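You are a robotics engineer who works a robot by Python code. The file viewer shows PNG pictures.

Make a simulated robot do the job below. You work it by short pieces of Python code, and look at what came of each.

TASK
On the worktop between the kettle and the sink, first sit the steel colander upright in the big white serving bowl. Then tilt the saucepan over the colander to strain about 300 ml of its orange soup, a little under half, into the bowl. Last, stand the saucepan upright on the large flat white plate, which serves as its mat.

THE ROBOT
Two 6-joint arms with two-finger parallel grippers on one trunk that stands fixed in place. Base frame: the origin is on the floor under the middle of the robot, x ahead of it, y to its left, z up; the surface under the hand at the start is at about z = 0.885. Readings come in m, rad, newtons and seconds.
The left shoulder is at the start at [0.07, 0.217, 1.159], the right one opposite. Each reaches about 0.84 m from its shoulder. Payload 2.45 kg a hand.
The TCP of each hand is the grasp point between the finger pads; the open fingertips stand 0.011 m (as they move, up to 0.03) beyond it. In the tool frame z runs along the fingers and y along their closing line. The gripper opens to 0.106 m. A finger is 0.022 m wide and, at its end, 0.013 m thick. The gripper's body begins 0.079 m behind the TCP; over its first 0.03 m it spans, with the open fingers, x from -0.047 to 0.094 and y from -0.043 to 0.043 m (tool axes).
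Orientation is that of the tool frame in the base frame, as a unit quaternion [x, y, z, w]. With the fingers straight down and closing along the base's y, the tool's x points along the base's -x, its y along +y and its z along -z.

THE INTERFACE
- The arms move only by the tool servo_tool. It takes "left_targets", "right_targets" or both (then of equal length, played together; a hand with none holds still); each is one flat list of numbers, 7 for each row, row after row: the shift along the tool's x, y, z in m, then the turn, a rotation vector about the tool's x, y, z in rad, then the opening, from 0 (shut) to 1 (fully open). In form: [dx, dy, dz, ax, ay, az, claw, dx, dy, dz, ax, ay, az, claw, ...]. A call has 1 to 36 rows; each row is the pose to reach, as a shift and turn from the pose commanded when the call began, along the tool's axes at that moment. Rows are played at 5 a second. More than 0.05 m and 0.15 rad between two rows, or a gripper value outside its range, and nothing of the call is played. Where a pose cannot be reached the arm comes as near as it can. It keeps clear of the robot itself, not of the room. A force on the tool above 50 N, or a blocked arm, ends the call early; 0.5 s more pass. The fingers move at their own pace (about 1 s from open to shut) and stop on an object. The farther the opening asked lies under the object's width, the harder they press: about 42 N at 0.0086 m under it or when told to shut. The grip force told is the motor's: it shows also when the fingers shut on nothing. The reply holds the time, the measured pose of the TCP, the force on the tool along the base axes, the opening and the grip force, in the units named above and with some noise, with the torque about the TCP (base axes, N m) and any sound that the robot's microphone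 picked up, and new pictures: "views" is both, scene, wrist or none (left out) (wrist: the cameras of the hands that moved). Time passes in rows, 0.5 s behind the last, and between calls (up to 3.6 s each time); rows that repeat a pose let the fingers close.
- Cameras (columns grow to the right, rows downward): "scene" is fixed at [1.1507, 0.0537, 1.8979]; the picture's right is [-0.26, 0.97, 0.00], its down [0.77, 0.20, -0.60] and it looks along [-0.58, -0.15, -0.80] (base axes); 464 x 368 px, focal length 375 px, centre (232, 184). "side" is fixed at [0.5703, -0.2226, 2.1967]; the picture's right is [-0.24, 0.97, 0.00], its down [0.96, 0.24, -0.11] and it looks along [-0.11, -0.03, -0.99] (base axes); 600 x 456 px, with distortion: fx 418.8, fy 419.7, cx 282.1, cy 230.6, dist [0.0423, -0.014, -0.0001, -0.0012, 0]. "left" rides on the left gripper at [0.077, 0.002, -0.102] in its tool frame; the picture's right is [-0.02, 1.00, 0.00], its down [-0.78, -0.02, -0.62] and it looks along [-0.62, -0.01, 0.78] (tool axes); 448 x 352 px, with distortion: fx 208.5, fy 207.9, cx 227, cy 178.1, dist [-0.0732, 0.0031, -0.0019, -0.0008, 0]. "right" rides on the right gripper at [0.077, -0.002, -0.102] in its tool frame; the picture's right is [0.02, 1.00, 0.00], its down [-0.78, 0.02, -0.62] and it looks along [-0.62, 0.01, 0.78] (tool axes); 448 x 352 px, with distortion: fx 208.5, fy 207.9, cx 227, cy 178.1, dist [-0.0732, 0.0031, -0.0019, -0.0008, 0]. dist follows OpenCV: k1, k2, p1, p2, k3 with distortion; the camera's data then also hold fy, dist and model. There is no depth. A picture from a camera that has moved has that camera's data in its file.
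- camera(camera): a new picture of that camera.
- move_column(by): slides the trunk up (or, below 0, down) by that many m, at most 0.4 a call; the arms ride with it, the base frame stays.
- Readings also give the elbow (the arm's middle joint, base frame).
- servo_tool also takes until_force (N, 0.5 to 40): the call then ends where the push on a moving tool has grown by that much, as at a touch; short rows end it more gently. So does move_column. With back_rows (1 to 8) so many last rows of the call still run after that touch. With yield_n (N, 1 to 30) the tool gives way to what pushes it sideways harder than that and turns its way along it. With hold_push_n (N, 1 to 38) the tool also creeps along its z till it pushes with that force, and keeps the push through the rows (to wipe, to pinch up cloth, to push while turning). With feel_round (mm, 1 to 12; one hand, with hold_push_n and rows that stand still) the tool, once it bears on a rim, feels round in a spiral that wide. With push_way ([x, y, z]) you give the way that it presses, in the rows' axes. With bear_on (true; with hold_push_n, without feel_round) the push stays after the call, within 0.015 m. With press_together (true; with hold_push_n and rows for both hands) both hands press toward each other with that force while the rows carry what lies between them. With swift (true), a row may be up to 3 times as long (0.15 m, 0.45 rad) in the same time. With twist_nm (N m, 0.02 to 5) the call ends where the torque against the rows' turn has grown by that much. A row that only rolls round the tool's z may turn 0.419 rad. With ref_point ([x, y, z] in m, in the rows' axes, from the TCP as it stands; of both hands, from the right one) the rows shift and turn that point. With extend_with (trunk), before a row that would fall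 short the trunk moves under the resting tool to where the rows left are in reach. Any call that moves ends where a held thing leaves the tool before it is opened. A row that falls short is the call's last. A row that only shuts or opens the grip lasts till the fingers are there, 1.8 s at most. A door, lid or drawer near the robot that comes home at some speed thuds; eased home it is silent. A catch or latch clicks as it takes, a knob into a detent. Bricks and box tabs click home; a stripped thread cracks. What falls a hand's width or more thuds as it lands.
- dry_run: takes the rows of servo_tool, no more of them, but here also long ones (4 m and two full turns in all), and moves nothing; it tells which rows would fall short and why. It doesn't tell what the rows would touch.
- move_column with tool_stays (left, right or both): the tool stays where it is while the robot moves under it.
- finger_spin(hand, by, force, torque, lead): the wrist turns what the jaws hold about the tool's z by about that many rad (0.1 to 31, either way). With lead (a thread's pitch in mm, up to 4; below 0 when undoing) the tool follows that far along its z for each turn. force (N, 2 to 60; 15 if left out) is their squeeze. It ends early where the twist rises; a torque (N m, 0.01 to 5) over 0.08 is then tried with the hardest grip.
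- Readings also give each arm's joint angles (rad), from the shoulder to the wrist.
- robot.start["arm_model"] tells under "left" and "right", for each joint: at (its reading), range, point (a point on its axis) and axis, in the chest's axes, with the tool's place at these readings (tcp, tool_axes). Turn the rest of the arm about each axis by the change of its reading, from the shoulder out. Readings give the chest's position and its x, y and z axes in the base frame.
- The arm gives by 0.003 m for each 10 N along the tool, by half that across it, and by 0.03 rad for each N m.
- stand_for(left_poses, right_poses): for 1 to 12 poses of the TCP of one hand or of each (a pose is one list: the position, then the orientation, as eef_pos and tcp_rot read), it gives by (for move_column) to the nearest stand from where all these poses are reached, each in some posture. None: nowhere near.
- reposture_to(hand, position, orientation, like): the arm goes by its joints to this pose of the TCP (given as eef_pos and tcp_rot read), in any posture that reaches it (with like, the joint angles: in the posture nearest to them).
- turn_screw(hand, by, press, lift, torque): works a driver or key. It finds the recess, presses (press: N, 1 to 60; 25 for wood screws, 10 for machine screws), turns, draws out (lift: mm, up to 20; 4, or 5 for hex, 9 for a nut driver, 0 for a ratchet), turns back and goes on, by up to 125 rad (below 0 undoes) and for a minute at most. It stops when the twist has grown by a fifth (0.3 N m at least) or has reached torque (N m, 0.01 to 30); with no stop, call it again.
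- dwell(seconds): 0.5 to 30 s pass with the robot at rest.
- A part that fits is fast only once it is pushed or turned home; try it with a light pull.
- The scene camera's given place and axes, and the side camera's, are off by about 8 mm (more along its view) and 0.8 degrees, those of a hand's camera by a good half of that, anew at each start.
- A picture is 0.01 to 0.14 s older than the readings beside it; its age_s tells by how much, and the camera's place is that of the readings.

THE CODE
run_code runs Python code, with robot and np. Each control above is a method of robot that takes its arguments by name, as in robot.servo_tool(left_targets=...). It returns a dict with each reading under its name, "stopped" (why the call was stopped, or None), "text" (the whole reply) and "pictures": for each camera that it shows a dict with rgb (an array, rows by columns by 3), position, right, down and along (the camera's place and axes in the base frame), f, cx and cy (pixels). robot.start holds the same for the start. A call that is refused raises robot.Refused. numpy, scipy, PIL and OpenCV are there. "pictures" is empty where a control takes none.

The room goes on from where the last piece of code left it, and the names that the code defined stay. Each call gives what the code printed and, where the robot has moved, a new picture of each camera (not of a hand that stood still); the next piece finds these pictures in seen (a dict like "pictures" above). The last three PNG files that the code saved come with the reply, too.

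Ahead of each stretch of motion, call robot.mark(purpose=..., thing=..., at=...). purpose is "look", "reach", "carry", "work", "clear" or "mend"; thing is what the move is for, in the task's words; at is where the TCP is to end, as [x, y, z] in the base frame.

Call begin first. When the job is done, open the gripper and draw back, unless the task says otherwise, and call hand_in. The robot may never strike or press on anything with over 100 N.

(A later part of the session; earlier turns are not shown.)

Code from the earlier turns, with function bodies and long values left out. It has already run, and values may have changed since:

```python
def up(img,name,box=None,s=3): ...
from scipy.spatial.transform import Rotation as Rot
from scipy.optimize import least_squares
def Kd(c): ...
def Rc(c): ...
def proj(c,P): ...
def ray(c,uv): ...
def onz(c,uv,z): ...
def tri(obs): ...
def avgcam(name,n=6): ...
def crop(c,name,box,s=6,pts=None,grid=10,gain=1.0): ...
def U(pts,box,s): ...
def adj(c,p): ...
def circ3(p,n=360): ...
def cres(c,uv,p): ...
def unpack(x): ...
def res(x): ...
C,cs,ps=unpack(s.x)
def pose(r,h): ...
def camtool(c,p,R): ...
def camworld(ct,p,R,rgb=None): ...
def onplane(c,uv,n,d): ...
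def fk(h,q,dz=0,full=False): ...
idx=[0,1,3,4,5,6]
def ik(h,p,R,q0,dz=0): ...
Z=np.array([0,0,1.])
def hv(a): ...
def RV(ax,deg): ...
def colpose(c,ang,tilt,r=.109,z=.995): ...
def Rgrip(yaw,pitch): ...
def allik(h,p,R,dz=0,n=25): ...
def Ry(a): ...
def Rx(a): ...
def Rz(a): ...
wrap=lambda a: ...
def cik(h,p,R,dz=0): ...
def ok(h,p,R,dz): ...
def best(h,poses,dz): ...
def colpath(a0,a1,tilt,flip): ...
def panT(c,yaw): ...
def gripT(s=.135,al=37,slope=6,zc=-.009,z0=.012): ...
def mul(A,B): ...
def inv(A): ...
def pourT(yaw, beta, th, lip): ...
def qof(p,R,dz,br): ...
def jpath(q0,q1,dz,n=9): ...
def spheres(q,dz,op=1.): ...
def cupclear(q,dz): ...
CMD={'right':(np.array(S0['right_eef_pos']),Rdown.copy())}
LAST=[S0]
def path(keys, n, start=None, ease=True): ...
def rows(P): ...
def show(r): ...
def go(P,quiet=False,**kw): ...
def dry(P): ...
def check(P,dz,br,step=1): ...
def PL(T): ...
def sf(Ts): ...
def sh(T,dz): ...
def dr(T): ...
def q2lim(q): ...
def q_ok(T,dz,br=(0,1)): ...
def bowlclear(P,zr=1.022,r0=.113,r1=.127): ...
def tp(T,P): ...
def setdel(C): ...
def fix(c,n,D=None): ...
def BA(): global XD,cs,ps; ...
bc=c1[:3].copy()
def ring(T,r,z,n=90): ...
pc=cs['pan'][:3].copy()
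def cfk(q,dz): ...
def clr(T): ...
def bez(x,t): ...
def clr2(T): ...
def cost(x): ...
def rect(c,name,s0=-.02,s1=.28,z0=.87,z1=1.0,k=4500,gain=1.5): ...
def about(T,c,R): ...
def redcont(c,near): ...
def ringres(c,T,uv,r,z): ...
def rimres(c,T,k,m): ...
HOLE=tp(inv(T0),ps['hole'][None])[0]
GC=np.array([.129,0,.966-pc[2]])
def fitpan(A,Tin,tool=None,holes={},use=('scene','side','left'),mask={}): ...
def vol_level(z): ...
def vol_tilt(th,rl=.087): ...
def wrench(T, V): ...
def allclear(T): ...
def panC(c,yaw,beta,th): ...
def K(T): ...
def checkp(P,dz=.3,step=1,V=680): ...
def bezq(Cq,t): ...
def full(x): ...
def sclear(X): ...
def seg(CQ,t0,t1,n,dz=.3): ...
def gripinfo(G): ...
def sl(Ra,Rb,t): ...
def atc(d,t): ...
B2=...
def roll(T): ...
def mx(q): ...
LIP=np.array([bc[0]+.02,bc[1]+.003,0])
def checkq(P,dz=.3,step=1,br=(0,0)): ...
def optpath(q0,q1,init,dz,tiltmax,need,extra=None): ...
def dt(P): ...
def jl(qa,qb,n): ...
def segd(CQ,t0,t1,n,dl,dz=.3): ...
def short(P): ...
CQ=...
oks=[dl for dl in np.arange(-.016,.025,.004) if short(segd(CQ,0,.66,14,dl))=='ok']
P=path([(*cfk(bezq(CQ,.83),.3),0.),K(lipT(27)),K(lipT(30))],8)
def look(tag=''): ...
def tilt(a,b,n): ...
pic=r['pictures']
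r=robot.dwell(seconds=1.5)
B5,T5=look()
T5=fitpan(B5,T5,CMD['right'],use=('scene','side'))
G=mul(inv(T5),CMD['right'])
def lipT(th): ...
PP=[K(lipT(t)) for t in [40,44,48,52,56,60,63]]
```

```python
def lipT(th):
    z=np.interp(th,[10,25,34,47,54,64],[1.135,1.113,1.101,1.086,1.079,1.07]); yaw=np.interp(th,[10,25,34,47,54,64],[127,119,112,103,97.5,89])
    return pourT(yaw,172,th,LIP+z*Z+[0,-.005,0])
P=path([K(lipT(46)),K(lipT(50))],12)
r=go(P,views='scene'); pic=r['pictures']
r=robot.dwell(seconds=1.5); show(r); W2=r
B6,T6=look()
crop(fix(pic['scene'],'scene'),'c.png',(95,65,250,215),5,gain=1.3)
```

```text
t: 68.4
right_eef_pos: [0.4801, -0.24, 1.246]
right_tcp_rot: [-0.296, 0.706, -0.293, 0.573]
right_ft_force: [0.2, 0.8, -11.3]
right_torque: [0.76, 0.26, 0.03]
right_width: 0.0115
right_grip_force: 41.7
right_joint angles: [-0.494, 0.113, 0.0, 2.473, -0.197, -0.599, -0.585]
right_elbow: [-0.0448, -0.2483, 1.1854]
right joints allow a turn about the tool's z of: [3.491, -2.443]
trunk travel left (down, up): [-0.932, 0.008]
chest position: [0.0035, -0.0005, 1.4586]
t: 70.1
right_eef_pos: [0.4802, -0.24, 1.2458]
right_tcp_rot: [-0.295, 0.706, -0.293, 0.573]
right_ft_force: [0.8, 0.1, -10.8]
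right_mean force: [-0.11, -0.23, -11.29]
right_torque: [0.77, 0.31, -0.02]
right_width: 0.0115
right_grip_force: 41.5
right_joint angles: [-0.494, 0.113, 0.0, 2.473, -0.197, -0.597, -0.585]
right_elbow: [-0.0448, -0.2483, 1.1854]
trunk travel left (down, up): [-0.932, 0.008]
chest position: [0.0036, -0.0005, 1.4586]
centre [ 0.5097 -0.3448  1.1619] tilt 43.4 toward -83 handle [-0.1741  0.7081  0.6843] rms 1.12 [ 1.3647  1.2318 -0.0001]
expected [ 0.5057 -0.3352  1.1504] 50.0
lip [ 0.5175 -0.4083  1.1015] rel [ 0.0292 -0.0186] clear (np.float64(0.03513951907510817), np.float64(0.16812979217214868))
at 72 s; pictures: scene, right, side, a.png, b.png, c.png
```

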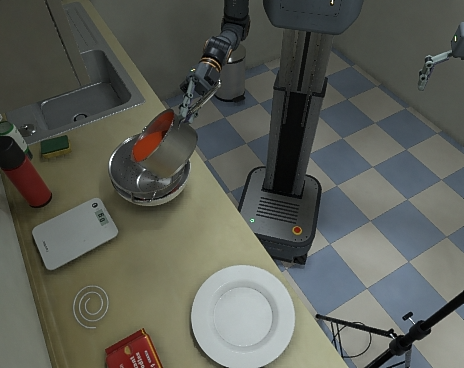

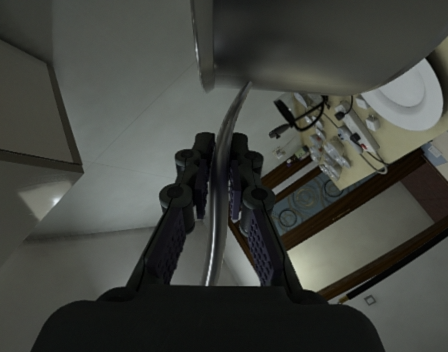

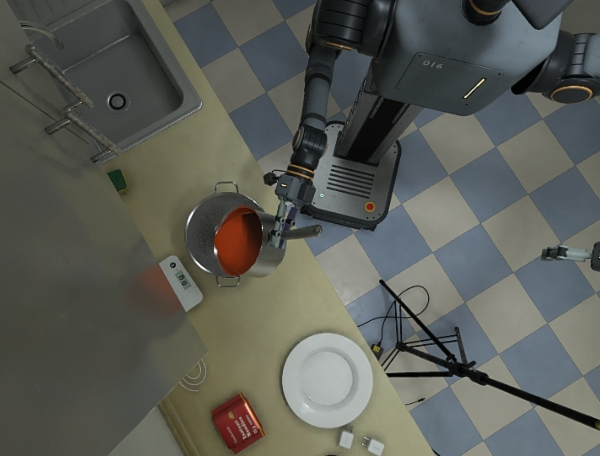

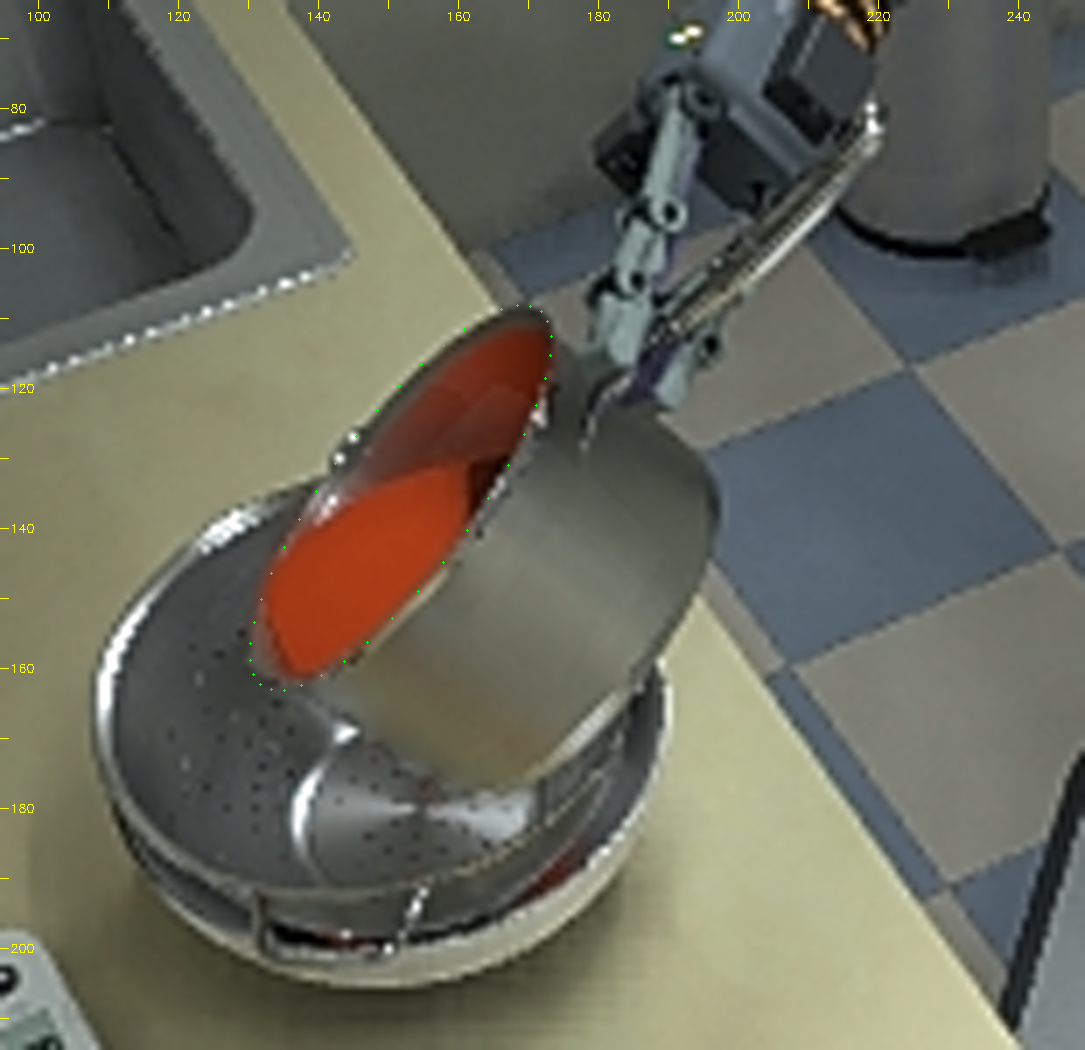

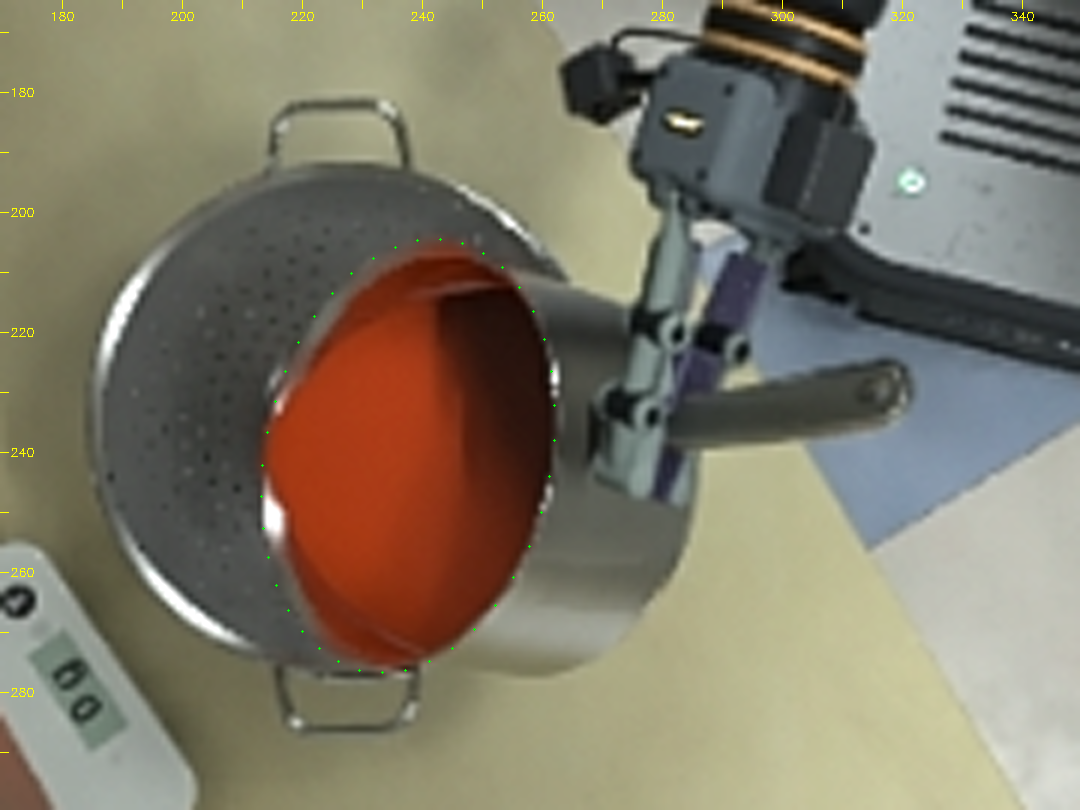

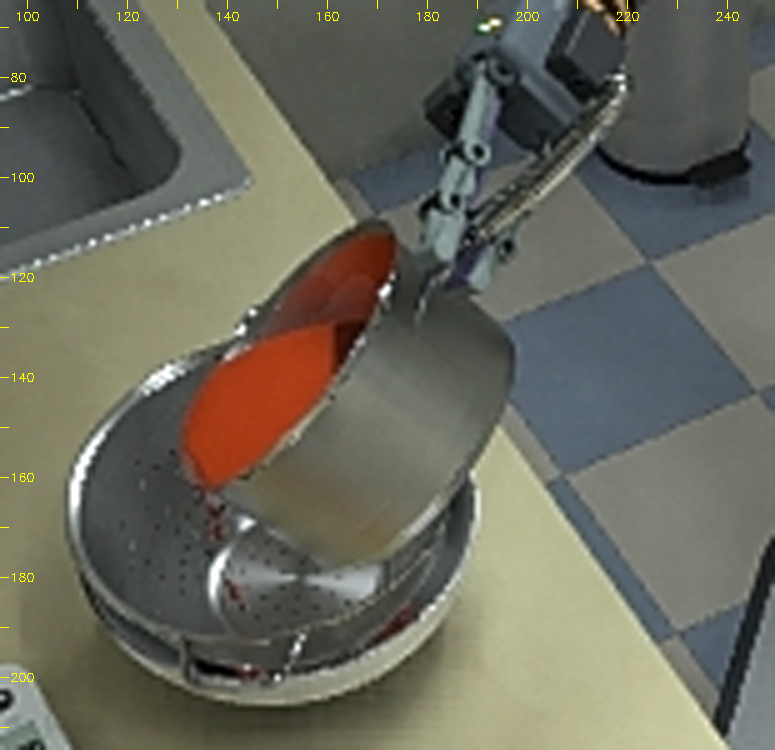

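```python
T6=fitpan(B6,T6,CMD['right'],use=('scene','side')); G5=G; G=mul(inv(T6),CMD['right']); gripinfo(G); print('roll',roll(T6))
th6=np.degrees(np.arccos(T6[1][2,2]))
def lipT(th):
    z=np.interp(th,[10,25,34,47,54,64],[1.14,1.118,1.106,1.092,1.085,1.075]); yaw=np.interp(th,[10,25,34,47,54,64],[127,119,112,103,98.5,90])
    return pourT(yaw,173,th,LIP+z*Z+[0.002,-.012,0])
P=path([K(lipT(th6+4)),K(lipT(th6+8))],10); checkq(P,step=3); s_=short(P); print(s_)
if s_=='ok':
    r=go(P,views='scene'); pic=r['pictures']
    r=robot.dwell(seconds=1.5); print(r['right_mean force'])
    r=robot.dwell(seconds=2); show(r); W3=r
    B7,T7=look()
    crop(fix(pic['scene'],'scene'),'c.png',(95,65,250,215),5,gain=1.3)
```

```text
centre [ 0.5097 -0.3449  1.1618] tilt 43.3 toward -83 handle [-0.1926  0.7061  0.6814] rms 1.13 [ 0.0605 -2.7566  0.3311]
  slip deg [ -0.4  -4.9 -20.9]
handle dir in tool [-0.9322 -0.0355 -0.3602] alpha 68.9 crosses x=0 at [ 0.     -0.0059  0.0023] s 0.137 pan normal in tool [ 0.0364 -0.9993  0.0041]
roll 4.242073067820012
[ 0.506 -0.341  1.158] tilt 45.7 roll 4.8 (array([-0.49,  0.13,  2.47, -0.19, -0.61, -0.54]), np.float64(0.04)) [0.031 0.158]
[ 0.504 -0.339  1.155] tilt 49.4 roll 5.4 (array([-0.48,  0.16,  2.48, -0.21, -0.63, -0.43]), np.float64(0.03)) [0.028 0.159]
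[ 0.507 -0.343  1.156] tilt 51.2 roll 5.5 (array([-0.45,  0.18,  2.48, -0.23, -0.68, -0.35]), np.float64(0.04)) [0.029 0.162]
ok
t: 77.9
right_eef_pos: [0.4831, -0.2516, 1.2545]
right_tcp_rot: [-0.241, 0.731, -0.257, 0.584]
right_ft_force: [-0.8, -1.0, -10.2]
right_torque: [0.52, 0.22, 0.0]
right_width: 0.0112
right_grip_force: 42.0
right_joint angles: [-0.461, 0.216, 0.0, 2.487, -0.246, -0.682, -0.312]
right_elbow: [-0.0339, -0.2815, 1.1867]
right joints allow a turn about the tool's z of: [3.316, -2.618]
trunk travel left (down, up): [-0.932, 0.008]
chest position: [0.0036, -0.0005, 1.4586]
[0.1, -0.1, -9.49]
t: 81.6
right_eef_pos: [0.4832, -0.2514, 1.2549]
right_tcp_rot: [-0.24, 0.734, -0.256, 0.582]
right_ft_force: [0.1, 0.7, -9.8]
right_mean force: [0.26, 0.22, -9.64]
right_torque: [0.49, 0.17, 0.02]
right_width: 0.0112
right_grip_force: 41.3
right_joint angles: [-0.457, 0.216, 0.0, 2.491, -0.239, -0.695, -0.316]
right_elbow: [-0.0321, -0.2812, 1.1869]
trunk travel left (down, up): [-0.932, 0.008]
chest position: [0.0034, -0.0005, 1.4586]
centre [ 0.5087 -0.3448  1.1576] tilt 51.4 toward -87 handle [-0.1794  0.6085  0.773 ] rms 1.21 [-0.6251 -0.273   0.0023]
expected [ 0.5072 -0.3437  1.1564] 51.3
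lip [ 0.5123 -0.3996  1.0889] rel [ 0.024  -0.0099] clear (np.float64(0.03035125139238586), np.float64(0.16099758624316465))
at 83 s; pictures: scene, right, side, a.png, b.png, c.png
```

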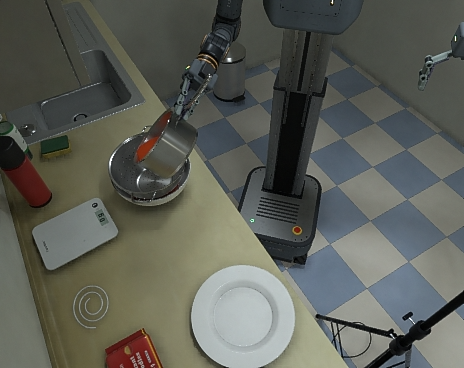

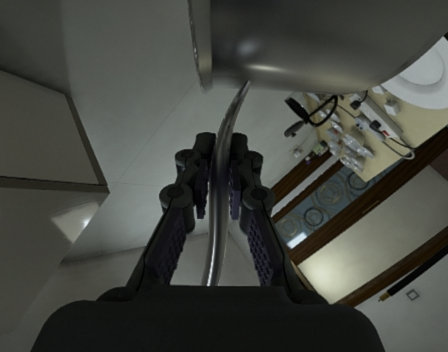

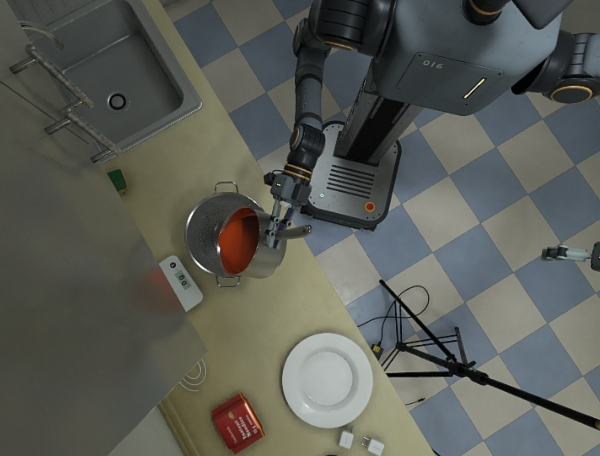

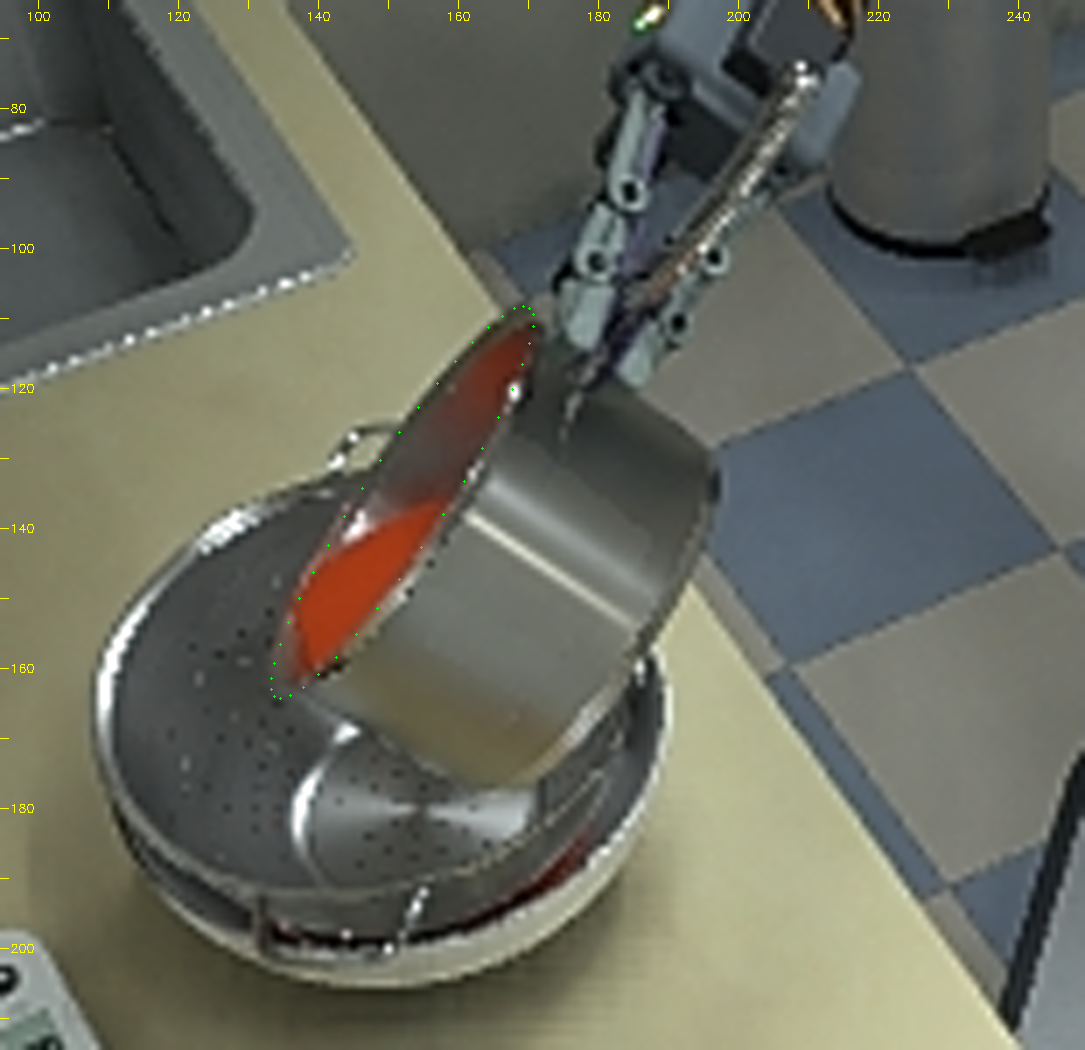

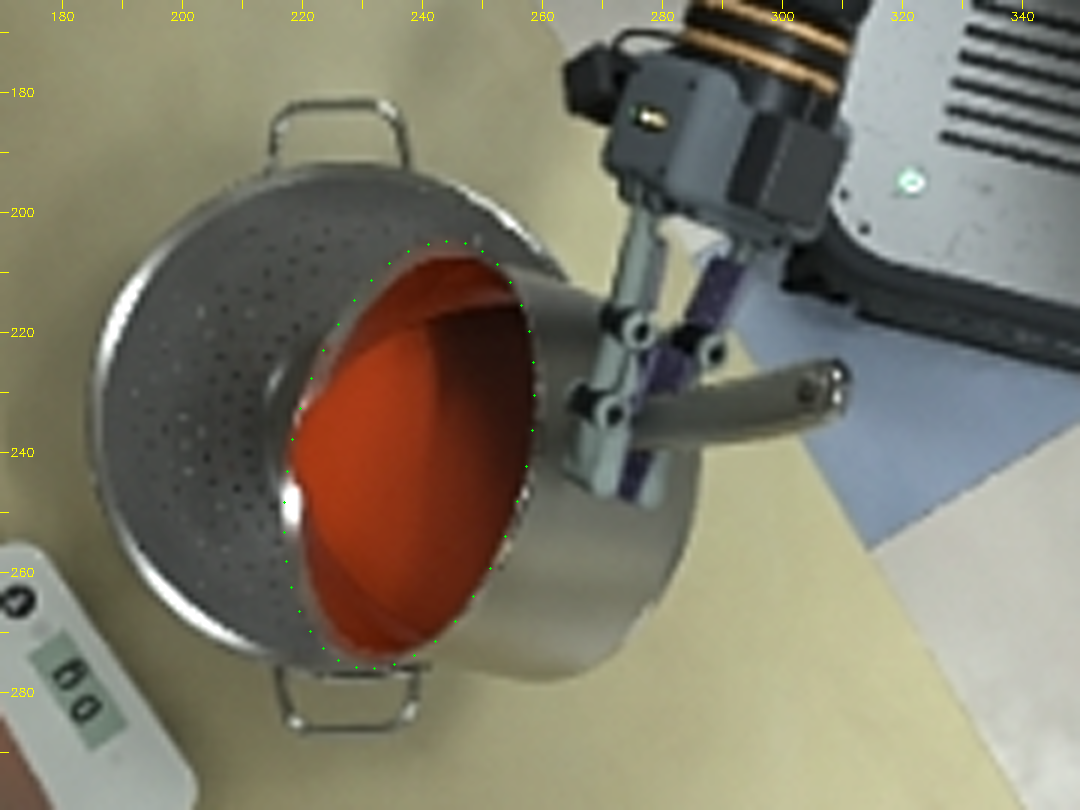

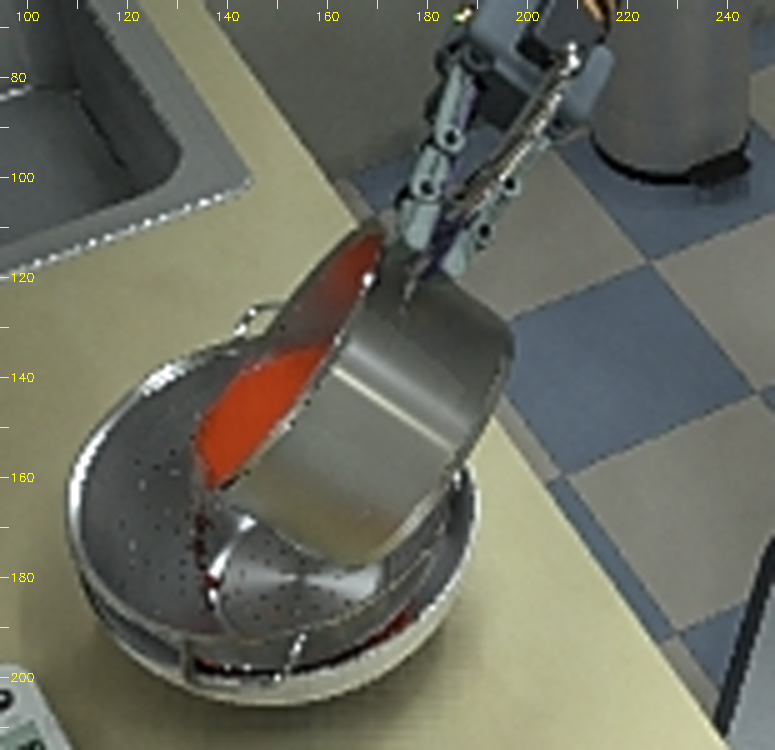

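```python
T7=fitpan(B7,T7,CMD['right'],use=('scene','side')); G=mul(inv(T7),CMD['right']); gripinfo(G)
plc=(cs['plate'][:2]+cs['plateb'][:2])/2
for z in [1.09,1.12,1.15,1.18]:
    for yaw in [140,145,150,155,160,165]:
        T=mul(panT([*plc,z],yaw),G); q,m=q_ok(T,.3); q_,m_=q_ok((T[0]-.06*T[1][:,2],T[1]),.3)
        if q is not None: print(z,yaw,q[idx].round(2),round(m,2),round(m_,2))
for th,z in [(0,1.155),(8,1.15),(15,1.14),(25,1.125),(35,1.11)]:
    for yaw in [108,112,116,120,124,128]:
        T=pourT(yaw,176,th,LIP+z*Z+[0.005,-.005,0]); q,m=qof(*mul(T,G),.3,(0,0))
        if q is not None: print(th,yaw,q[idx].round(2),round(mx(q),2),'v',(q[5]*np.array([np.cos(q[4]),np.sin(q[4])])).round(2),np.round(allclear(T),3))
```

```text
centre [ 0.5087 -0.3449  1.1571] tilt 51.3 toward -87 handle [-0.1672  0.612   0.773 ] rms 1.23 [ 0.0355 -3.4284  0.206 ]
  slip deg [ -0.6  -4.8 -20.3]
handle dir in tool [-0.9284 -0.0349 -0.3698] alpha 68.3 crosses x=0 at [ 0.     -0.0073  0.0023] s 0.137 pan normal in tool [ 0.0373 -0.9993  0.0007]
1.09 150 [ 0.74 -0.24  0.27 -0.9   0.66 -1.03] -0.03 -0.02
1.09 155 [ 0.74 -0.2   0.28 -1.03  0.74 -0.89] 0.01 0.04
1.12 140 [ 0.62 -0.34  0.54 -0.77  0.41 -1.17] -0.13 -0.17
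1.12 145 [ 0.57 -0.3   0.64 -1.08  0.46 -0.85] -0.09 -0.11
1.12 150 [ 0.56 -0.26  0.68 -1.25  0.54 -0.66] -0.05 -0.04
1.12 155 [ 0.57 -0.22  0.68 -1.33  0.65 -0.56] -0.01 0.02
1.12 160 [ 0.6  -0.17  0.64 -1.36  0.76 -0.51] 0.04 0.09
1.12 165 [ 0.66 -0.12  0.55 -1.36  0.87 -0.5 ] 0.09 0.04
1.15 140 [ 0.53 -0.37  0.77 -1.13  0.32 -0.83] -0.16 -0.2
1.15 145 [ 0.5  -0.33  0.84 -1.38  0.41 -0.55] -0.12 -0.14
1.15 150 [ 0.5  -0.28  0.87 -1.49  0.52 -0.41] -0.07 -0.07
1.15 155 [ 0.51 -0.23  0.87 -1.53  0.63 -0.34] -0.02 0.01
1.15 160 [ 0.54 -0.18  0.84 -1.53  0.74 -0.31] 0.03 0.08
1.15 165 [ 0.58 -0.13  0.78 -1.5   0.85 -0.31] 0.08 0.05
1.18 140 [ 0.49 -0.39  0.93 -1.52  0.28 -0.45] -0.19 -0.24
1.18 145 [ 0.47 -0.35  0.98 -1.67  0.4  -0.27] -0.14 -0.17
1.18 150 [ 0.47 -0.3   1.01 -1.71  0.52 -0.19] -0.09 -0.09
1.18 155 [ 0.48 -0.25  1.01 -1.7   0.63 -0.15] -0.04 -0.01
1.18 160 [ 0.51 -0.19  0.99 -1.66  0.74 -0.14] 0.02 0.07
1.18 165 [ 0.55 -0.14  0.93 -1.62  0.85 -0.15] 0.07 0.05
0 108 [-0.67 -0.35  2.1   2.26 -0.2   2.13] -0.19 v [ 0.12 -0.15] [0.041 0.111]
0 112 [-0.71 -0.23  2.14  2.26 -0.21  2.22] -0.07 v [ 0.13 -0.16] [0.041 0.11 ]
0 116 [-0.75 -0.1   2.16  2.4  -0.21  2.19] 0.06 v [ 0.15 -0.14] [0.041 0.109]
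0 120 [-0.8   0.06  2.18  2.66 -0.22  2.05] 0.22 v [ 0.19 -0.1 ] [0.041 0.108]
0 124 [-0.84  0.24  2.19  3.   -0.25  1.83] 0.31 v [ 0.24 -0.04] [0.041 0.107]
0 128 [-0.89  0.42  2.19 -2.97 -0.31  1.63] 0.26 v [0.3  0.05] [0.041 0.106]
8 108 [-0.69 -0.44  2.22  1.46 -0.21  3.  ] -0.28 v [-0.02 -0.21] [0.044 0.127]
8 112 [-0.74 -0.3   2.26  1.5  -0.2   3.08] -0.14 v [-0.01 -0.2 ] [0.045 0.127]
8 116 [-0.78 -0.12  2.29  1.65 -0.16  3.06] 0.04 v [ 0.01 -0.16] [0.045 0.127]
8 120 [-0.83  0.09  2.31  2.19 -0.1   2.68] 0.21 v [ 0.06 -0.08] [0.045 0.126]
8 124 [-0.88  0.33  2.31 -2.89 -0.12  1.63] 0.2 v [0.11 0.03] [0.045 0.126]
8 128 [-0.95  0.59  2.31 -2.34 -0.25  1.22] 0.2 v [0.18 0.18] [0.045 0.126]
15 108 [-0.7  -0.49  2.3   1.01 -0.27 -2.75] -0.33 v [-0.14 -0.23] [0.041 0.136]
15 112 [-0.74 -0.31  2.34  1.   -0.24 -2.59] -0.15 v [-0.13 -0.2 ] [0.041 0.136]
15 116 [-0.78 -0.09  2.37  0.96 -0.17 -2.39] 0.07 v [-0.1  -0.14] [0.042 0.136]
15 120 [-0.83  0.17  2.39  0.63 -0.06 -1.88] 0.13 v [-0.05 -0.03] [0.042 0.135]
15 124 [-0.9   0.47  2.39 -1.67 -0.13  0.61] 0.12 v [0.01 0.13] [0.043 0.135]
15 128 [-0.99  0.83  2.39 -1.74 -0.38  0.88] 0.12 v [0.06 0.37] [0.043 0.135]
25 108 [-0.67 -0.45  2.4   0.55 -0.37 -2.09] -0.29 v [-0.31 -0.19] [0.036 0.147]
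25 112 [-0.71 -0.2   2.44  0.46 -0.33 -1.8 ] -0.04 v [-0.29 -0.15] [0.037 0.147]
25 116 [-0.76  0.1   2.46  0.17 -0.26 -1.29] 0.05 v [-0.25 -0.04] [0.037 0.146]
25 120 [-0.83  0.47  2.48 -0.61 -0.24 -0.27] 0.04 v [-0.2   0.14] [0.037 0.146]
25 124 [-0.94  0.96  2.48 -1.22 -0.49  0.64] 0.03 v [-0.17  0.46] [0.038 0.146]
35 108 [-0.61 -0.19  2.48  0.15 -0.48 -1.32] -0.03 v [-0.48 -0.07] [0.032 0.156]
35 112 [-0.66  0.14  2.51 -0.02 -0.45 -0.89] 0.01 v [-0.45  0.01] [0.032 0.156]
35 116 [-0.74  0.58  2.53 -0.44 -0.45 -0.16] -0.01 v [-0.4   0.19] [0.033 0.155]
35 120 [-0.91  1.39  2.53 -0.96 -0.84  0.89] -0.02 v [-0.48  0.69] [0.033 0.155]
at 83 s; pictures: none, as the robot has not moved
```

```python
q0=qof(*CMD['right'],.3,(0,0))[0]
Tm=panC([.60,-.262,1.168],130,180,0); q1=qof(*mul(Tm,G),.3,(0,1))[0]; print(q0,q1)
def ex(Tp,Q):
    th=np.array([np.degrees(np.arccos(T[1][2,2])) for T in Tp]); lp=np.array([tp(T,np.array([[-.088,0,0]]))[0,:2] for T in Tp])
    return np.maximum(0,np.linalg.norm(lp-bc[:2],axis=1)-np.interp(th,[5,15,30,45],[.2,.07,.045,.035]))*50
CQ=optpath(q0,q1,[[-.7,.4,2.46,-.3,-.45,-.3],[-.9,.8,2.45,-1.4,-.4,.6],[-.8,.6,2.3,-1.5,-.1,.4],[-.55,.3,2.15,-1.4,.2,0]],.3,lambda t:np.interp(t,[0,.1,.5,1],[52,48,26,2]),lambda t:np.interp(t,[0,.3,.5,1],[0,.02,.04,.045]),ex)
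for t in np.linspace(0,1,11): print(bezq(CQ,t)[idx].round(2))
checkq(seg(CQ,0,1,24),step=2)
oks=[dl for dl in np.arange(-.03,.041,.005) if short(segd(CQ,0,1,24,dl))=='ok']; print(np.round(oks,3))
```

```text
[-0.4455  0.1843  0.      2.477  -0.2308 -0.6857 -0.3487] [-0.4032  0.0477  0.      2.0045 -1.6217  0.3007  0.0621]
code52:19: RuntimeWarning: invalid value encountered in arccos
  return np.r_[np.diff(c,axis=0).ravel()*10,np.diff(Q,axis=0).ravel()*.7,np.diff(n,axis=0).ravel()*4,np.diff(h,axis=0).ravel()*2,np.maximum(0,need(ts)[:,None]-cl).ravel()*100,np.maximum(0,lim-Q[:,1])*30,np.diff(Q[:,4])*w*8,np.maximum(0,Q[:,3]-2.47)*30,np.maximum(0,np.abs(rl)-4)*.2,np.maximum(0,np.degrees(np.arccos(n[:,2]))-tiltmax(ts))*.3,[] if extra is None else extra(Tp,Q)]
code64:5: RuntimeWarning: invalid value encountered in arccos
  th=np.array([np.degrees(np.arccos(T[1][2,2])) for T in Tp]); lp=np.array([tp(T,np.array([[-.088,0,0]]))[0,:2] for T in Tp])
Traceback (most recent call last):
  File "code64", line 7, in <module>
    CQ=optpath(q0,q1,[[-.7,.4,2.46,-.3,-.45,-.3],[-.9,.8,2.45,-1.4,-.4,.6],[-.8,.6,2.3,-1.5,-.1,.4],[-.55,.3,2.15,-1.4,.2,0]],.3,lambda t:np.interp(t,[0,.1,.5,1],[52,48,26,2]),lambda t:np.interp(t,[0,.3,.5,1],[0,.02,.04,.045]),ex)
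  File "code52", line 20, in optpath
    s=least_squares(f,np.array(init).ravel(),max_nfev=50); return mk(s.x)
ValueError: Residuals are not finite in the initial point.
at 83 s; pictures: none, as the robot has not moved
```

```python
G=(G[0],Rot.from_matrix(G[1]).as_matrix())
Tm=panC([.60,-.262,1.168],130,180,.5); q1=qof(*mul(Tm,G),.3,(0,1))[0]
CQ=optpath(q0,q1,[[-.7,.4,2.46,-.3,-.45,-.3],[-.9,.8,2.45,-1.4,-.4,.6],[-.8,.6,2.3,-1.5,-.1,.4],[-.55,.3,2.15,-1.4,.2,0]],.3,lambda t:np.interp(t,[0,.1,.5,1],[52,48,26,2]),lambda t:np.interp(t,[0,.3,.5,1],[0,.02,.04,.045]),ex)
for t in np.linspace(0,1,11): print(bezq(CQ,t)[idx].round(2))
checkq(seg(CQ,0,1,24),step=2)
oks=[dl for dl in np.arange(-.03,.041,.005) if short(segd(CQ,0,1,24,dl))=='ok']; print(np.round(oks,3))
```

```text
[-0.45  0.18  2.48 -0.23 -0.69 -0.35]
[-0.51  0.18  2.47 -0.23 -0.61 -0.48]
[-0.61  0.28  2.47 -0.32 -0.49 -0.42]
[-0.71  0.4   2.47 -0.52 -0.39 -0.24]
[-0.77  0.51  2.45 -0.78 -0.34 -0.01]
[-0.79  0.58  2.42 -1.03 -0.29  0.2 ]
[-0.77  0.59  2.37 -1.22 -0.23  0.32]
[-0.71  0.54  2.3  -1.31 -0.13  0.32]
[-0.62  0.44  2.22 -1.33  0.04  0.21]
[-0.52  0.28  2.12 -1.37  0.21  0.09]
[-0.4   0.05  2.01 -1.65  0.3   0.1 ]
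[ 0.507 -0.346  1.154] tilt 50.1 roll 5.3 (array([-0.45,  0.17,  2.47, -0.23, -0.68, -0.39]), np.float64(0.04)) [0.029 0.16 ]
[ 0.503 -0.348  1.151] tilt 46.6 roll 4.0 (array([-0.49,  0.17,  2.47, -0.22, -0.65, -0.46]), np.float64(0.04)) [0.028 0.155]
[ 0.498 -0.351  1.152] tilt 41.2 roll 3.7 (array([-0.56,  0.22,  2.47, -0.26, -0.56, -0.47]), np.float64(0.04)) [0.033 0.149]
[ 0.491 -0.353  1.159] tilt 34.7 roll 4.0 (array([-0.66,  0.34,  2.47, -0.41, -0.44, -0.34]), np.float64(0.04)) [0.042 0.146]
[ 0.488 -0.349  1.167] tilt 27.9 roll 4.0 (array([-0.75,  0.49,  2.46, -0.7 , -0.35, -0.08]), np.float64(0.05)) [0.05  0.145]
[ 0.494 -0.345  1.177] tilt 21.1 roll 4.0 (array([-0.79,  0.58,  2.42, -1.03, -0.29,  0.2 ]), np.float64(0.09)) [0.058 0.144]
[ 0.51  -0.341  1.183] tilt 14.7 roll 3.4 (array([-0.75,  0.58,  2.35, -1.26, -0.21,  0.33]), np.float64(0.16)) [0.061 0.139]
[ 0.534 -0.326  1.178] tilt 9.9 roll 1.7 (array([-0.67,  0.5 ,  2.26, -1.32, -0.05,  0.27]), np.float64(0.25)) [0.054 0.123]
[ 0.559 -0.299  1.174] tilt 6.4 roll 1.5 (array([-0.57,  0.36,  2.17,  1.81, -0.13, -3.  ]), np.float64(0.35)) [0.052 0.111]
[ 0.581 -0.275  1.175] tilt 3.5 roll 1.8 (array([-0.48,  0.21,  2.09,  1.72, -0.26, -3.08]), np.float64(0.37)) [0.055 0.105]
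[ 0.595 -0.264  1.171] tilt 1.3 roll 0.8 (array([-0.42,  0.09,  2.03,  1.57, -0.3 , -3.06]), np.float64(0.25)) [0.054 0.101]
[ 0.6   -0.262  1.168] tilt 0.5 roll -0.0 (array([-0.4 ,  0.05,  2.01,  1.49, -0.3 , -3.04]), np.float64(0.21)) [0.053 0.1  ]
[0.    0.005 0.01  0.015 0.02 ]
at 89 s; pictures: scene, side
```

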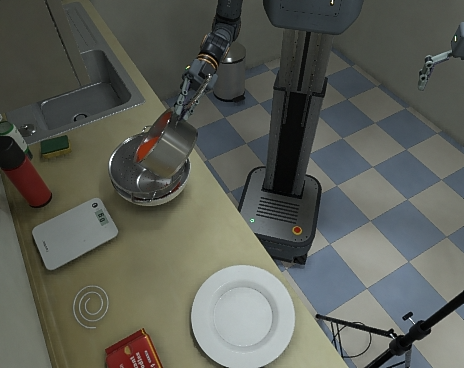

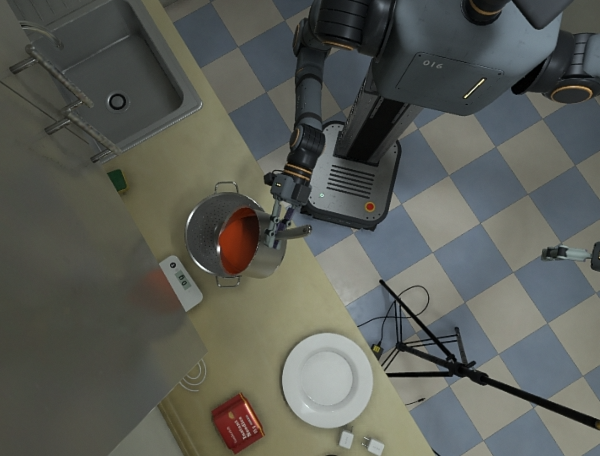

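```python
robot.mark(purpose='carry',thing='saucepan',at=mul(panT([*plc,.985],162),G)[0].tolist())
r=go(segd(CQ,0,1,24,.01))
B8={k:avgcam(k,4) for k in ['right','scene','side']}
E=mul(CMD['right'],inv(G)); T8=fitpan(B8,E,None,use=('scene','side')); print('expected',E[0])
c=fix(B8['scene'],'scene'); crop(c,'a.png',(95,95,270,235),7,gain=1.3,pts=[proj(c,tp(T8,HOLE[None]))])
c=fix(B8['side'],'side'); crop(c,'b.png',(170,165,365,330),6,gain=1.3,pts=[proj(c,tp(T8,HOLE[None]))])
```

```text
t: 94.4
right_eef_pos: [0.5072, -0.1582, 1.1539]
right_tcp_rot: [0.582, -0.413, 0.416, -0.564]
right_ft_force: [0.2, 0.5, -9.8]
right_torque: [0.86, 0.68, 0.02]
right_width: 0.012
right_grip_force: 42.0
right_joint angles: [-0.421, 0.058, 0.0, 2.028, -1.689, 0.297, 0.154]
right_elbow: [-0.0215, -0.2357, 1.1767]
right joints allow a turn about the tool's z of: [2.967, -3.142]
trunk travel left (down, up): [-0.932, 0.008]
chest position: [0.0044, 0.0009, 1.4587]
centre [ 0.5948 -0.2611  1.1581] tilt 1.9 toward -31 handle [-0.6418  0.7663  0.0308] rms 1.05 [-0.3791 -0.5106 -0.0001]
expected [ 0.6    -0.262   1.1677]
at 94 s; pictures: scene, right, side, a.png, b.png
```

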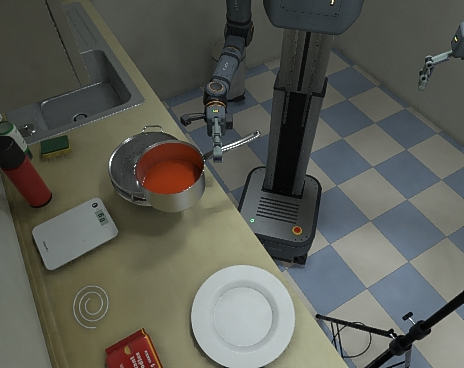

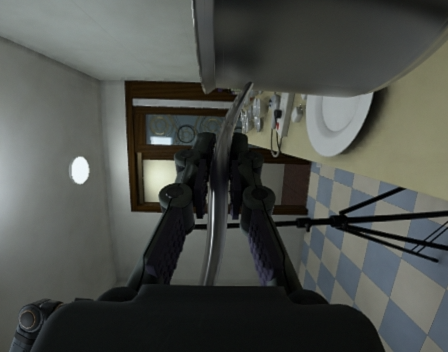

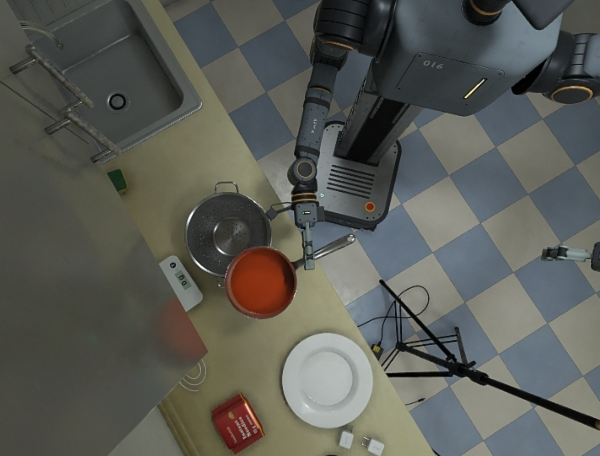

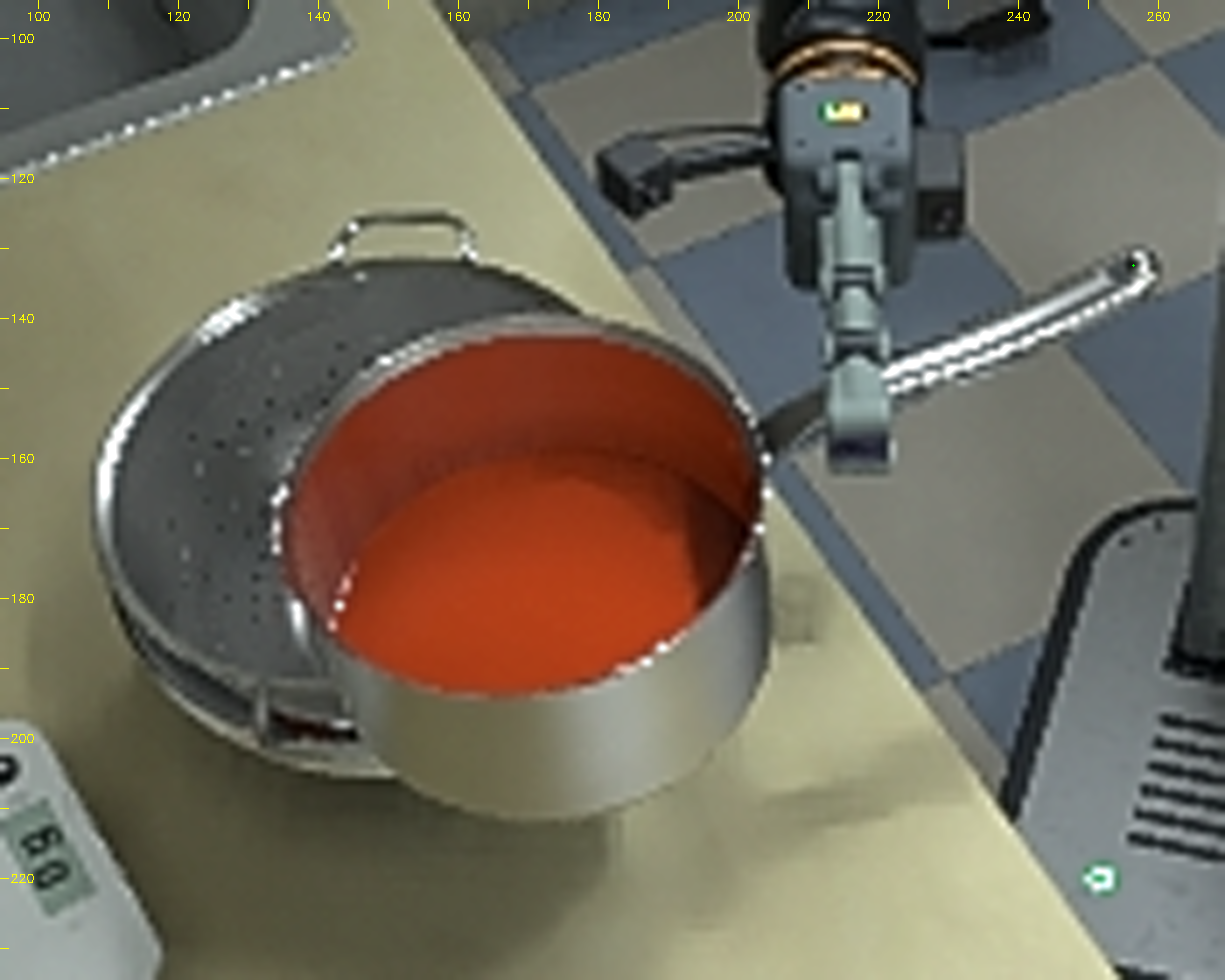

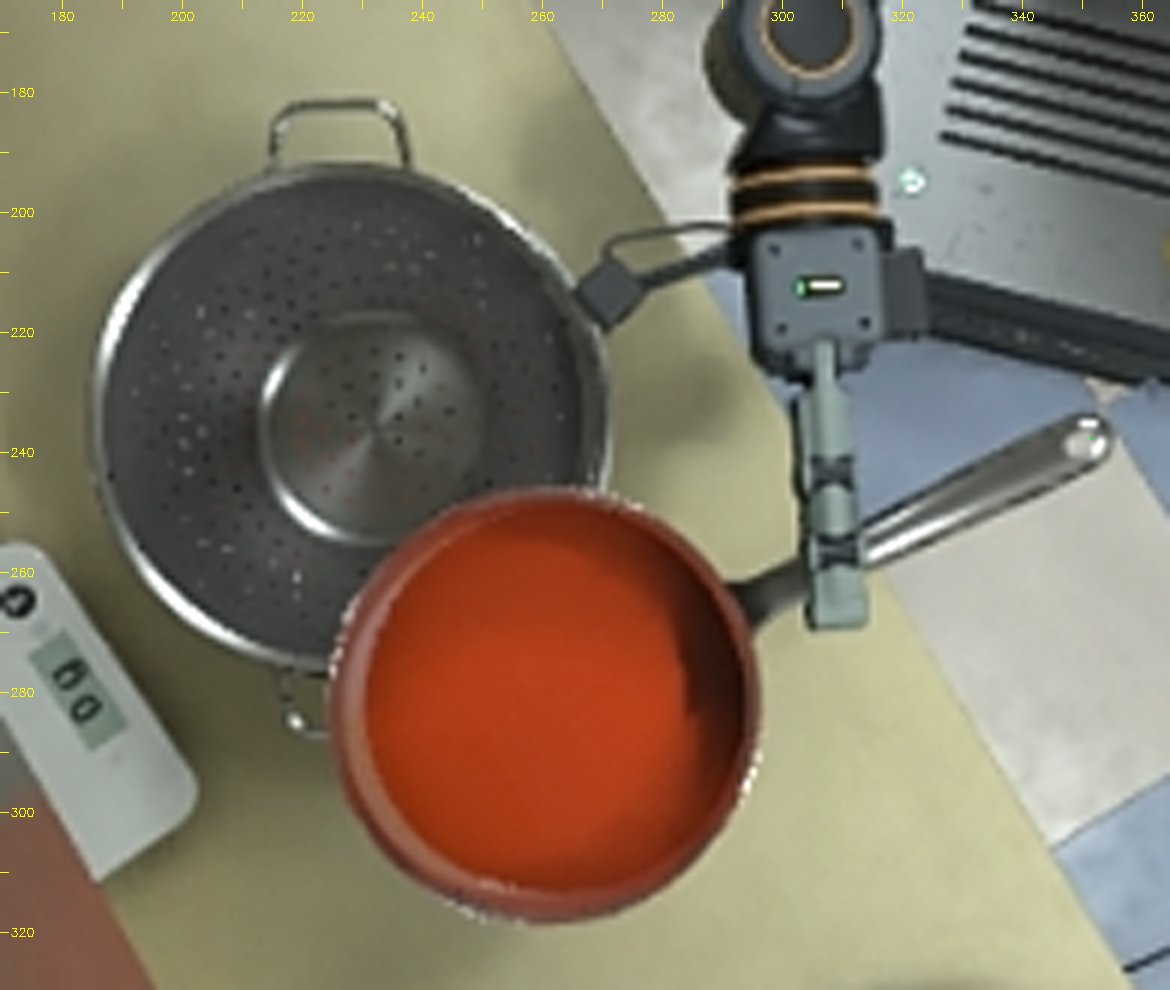

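```python
hs={'scene':U((1131,264),(95,95),7),'side':U((1082,442),(170,165),6)}
msk={'scene':lambda k:~((k[:,0]<152)&(k[:,1]>190.5))}
T8=fitpan(B8,T8,None,holes=hs,use=('scene','side'),mask=msk)
c=fix(B8['scene'],'scene'); uv=U([(340,610),(362,550),(410,500),(480,465),(560,450),(640,458),(700,485),(745,522)],(95,95),7)
s=least_squares(lambda x:cres(c,uv,np.array([*(T8[0]+T8[1][:,2]*x[0]),.0815])),[-.07]); print('level',s.x,vol_level(s.x[0]),'poured',vol_level(cs['soup'][2]-pc[2])-vol_level(s.x[0]))
G=mul(inv(T8),CMD['right']); G=(G[0],Rot.from_matrix(G[1]).as_matrix()); gripinfo(G)
keys=[K(panT([.72,-.165,1.155],144)),K(panT([*plc,1.135],162))]
P=path(keys,16); checkq(P,step=2,br=(0,1)); print(short(P))
```

```text
centre [ 0.5949 -0.2611  1.1581] tilt 1.8 toward -32 handle [-0.6426  0.7656  0.0306] rms 1.08 [ 0.0818  2.8455 -1.4116]
level [-0.0692] 376.7544568740808 poured 300.13990824832115
handle dir in tool [-0.9273 -0.0564 -0.37  ] alpha 68.2 crosses x=0 at [ 0.     -0.0005 -0.0013] s 0.134 pan normal in tool [ 0.0539 -0.9984  0.0173]
[ 0.607 -0.254  1.158] tilt 1.6 roll -0.5 (array([-0.36,  0.04,  1.98, -1.66,  0.33,  0.11]), np.float64(0.2)) [0.042 0.099]
[ 0.64  -0.233  1.158] tilt 1.0 roll -0.3 (array([-0.26,  0.02,  1.88, -1.67,  0.4 ,  0.09]), np.float64(0.18)) [0.046 0.096]
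[ 0.685 -0.198  1.157] tilt 0.3 roll -0.0 (array([-0.1 , -0.02,  1.73, -1.66,  0.49,  0.04]), np.float64(0.14)) [0.077 0.089]
[ 0.732 -0.152  1.154] tilt 0.0 roll -0.0 (array([ 0.07, -0.06,  1.53, -1.64,  0.59, -0.04]), np.float64(0.11)) [0.131 0.082]
[ 0.774 -0.099  1.148] tilt 0.1 roll -0.1 (array([ 0.24, -0.1 ,  1.29, -1.6 ,  0.67, -0.14]), np.float64(0.08)) [0.192 0.083]
[ 0.805 -0.051  1.142] tilt 0.1 roll -0.1 (array([ 0.41, -0.13,  1.03, -1.53,  0.74, -0.26]), np.float64(0.07)) [0.247 0.098]
[ 0.823 -0.016  1.137] tilt 0.0 roll -0.0 (array([ 0.55, -0.15,  0.8 , -1.46,  0.78, -0.38]), np.float64(0.06)) [0.285 0.116]
[ 0.829 -0.003  1.135] tilt 0.0 roll -0.0 (array([ 0.61, -0.16,  0.7 , -1.42,  0.79, -0.44]), np.float64(0.05)) [0.299 0.124]
ok
at 94 s; pictures: scene, side
```

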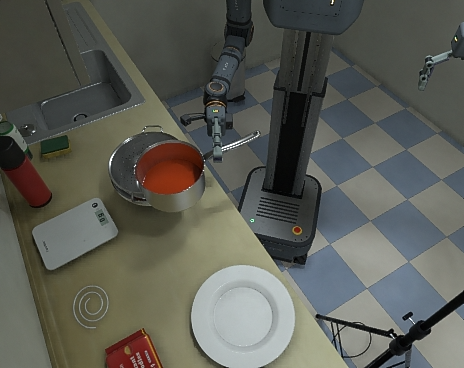

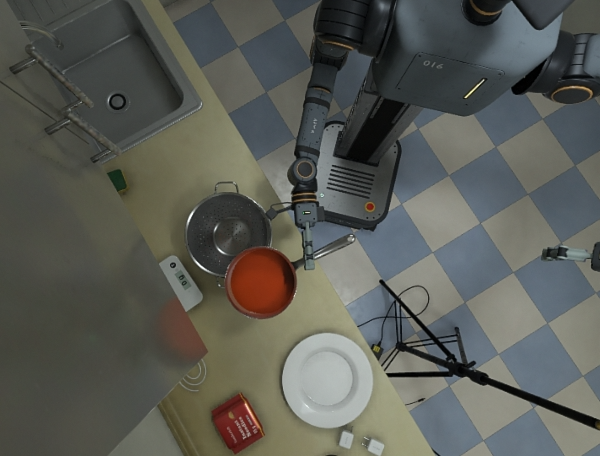

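```python
robot.mark(purpose='carry',thing='saucepan',at=mul(panT([*plc,.98],162),G)[0].tolist())
keys=[K(panT([.72,-.165,1.156],144)),K(panT([*plc,1.145],162))]
P=path(keys,16); s_=short(P); print(s_)
if s_=='ok':
    r=go(P)
    if not r['stopped'] and r['right_width']<.015:
        r=robot.move_column(by=-.125); show(r); LAST[0]=r
        CMD['right']=(CMD['right'][0]-.125*Z,CMD['right'][1])
B9={k:avgcam(k,4) for k in ['right','scene','side','left']}
E=mul(CMD['right'],inv(G)); T9=fitpan(B9,E,None,use=('scene','side')); print('expected',E[0],CMD['right'][0])
c=fix(B9['scene'],'scene'); crop(c,'a.png',(180,190,310,368),6,gain=1.2,pts=[proj(c,ring(T9,.0903,0,40)),proj(c,circ3(cs['plate'],60))])
c=fix(B9['side'],'side'); crop(c,'b.png',(270,285,400,435),7,gain=1.2,pts=[proj(c,ring(T9,.0903,0,40)),proj(c,circ3(cs['plate'],60))])
c=fix(B9['right'],'right'); crop(c,'c.png',(150,0,448,220),4,gain=1.3,pts=[proj(c,ring(T9,.0903,0,90)),proj(c,circ3(cs['plate'],120)),proj(c,circ3(cs['plateb'],90))])
```

```text
ok
t: 98.7
right_eef_pos: [0.7033, 0.039, 1.1368]
right_tcp_rot: [0.668, -0.218, 0.259, -0.663]
right_ft_force: [-0.3, -0.5, -9.2]
right_torque: [0.3, 1.04, 0.07]
right_width: 0.0122
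right_grip_force: 41.4
right_joint angles: [0.565, -0.161, 0.0, 0.806, -1.494, 0.792, -0.346]
right_elbow: [0.2541, -0.1684, 1.2271]
right joints allow a turn about the tool's z of: [3.316, -2.618]
trunk travel left (down, up): [-0.932, 0.008]
chest position: [0.0062, 0.0015, 1.46]
t: 100.7
right_eef_pos: [0.7035, 0.0377, 1.0113]
right_tcp_rot: [0.666, -0.219, 0.259, -0.664]
right_ft_force: [0.7, 0.2, -9.5]
right_torque: [0.33, 1.04, 0.01]
right_width: 0.0122
right_grip_force: 41.4
right_joint angles: [0.564, -0.162, 0.0, 0.806, -1.485, 0.791, -0.351]
right_elbow: [0.2516, -0.1685, 1.0987]
trunk travel left (down, up): [-0.807, 0.133]
chest position: [0.0047, 0.0015, 1.3345]
centre [0.8315 0.0025 1.0185] tilt 0.1 toward -82 handle [-0.951   0.3092  0.0009] rms 0.37 [-0.1888  0.198  -0.    ]
expected [ 0.8291 -0.0035  1.02  ] [0.7023 0.039  1.0131]
at 101 s; pictures: scene, right, left, side, a.png, b.png, c.png
```

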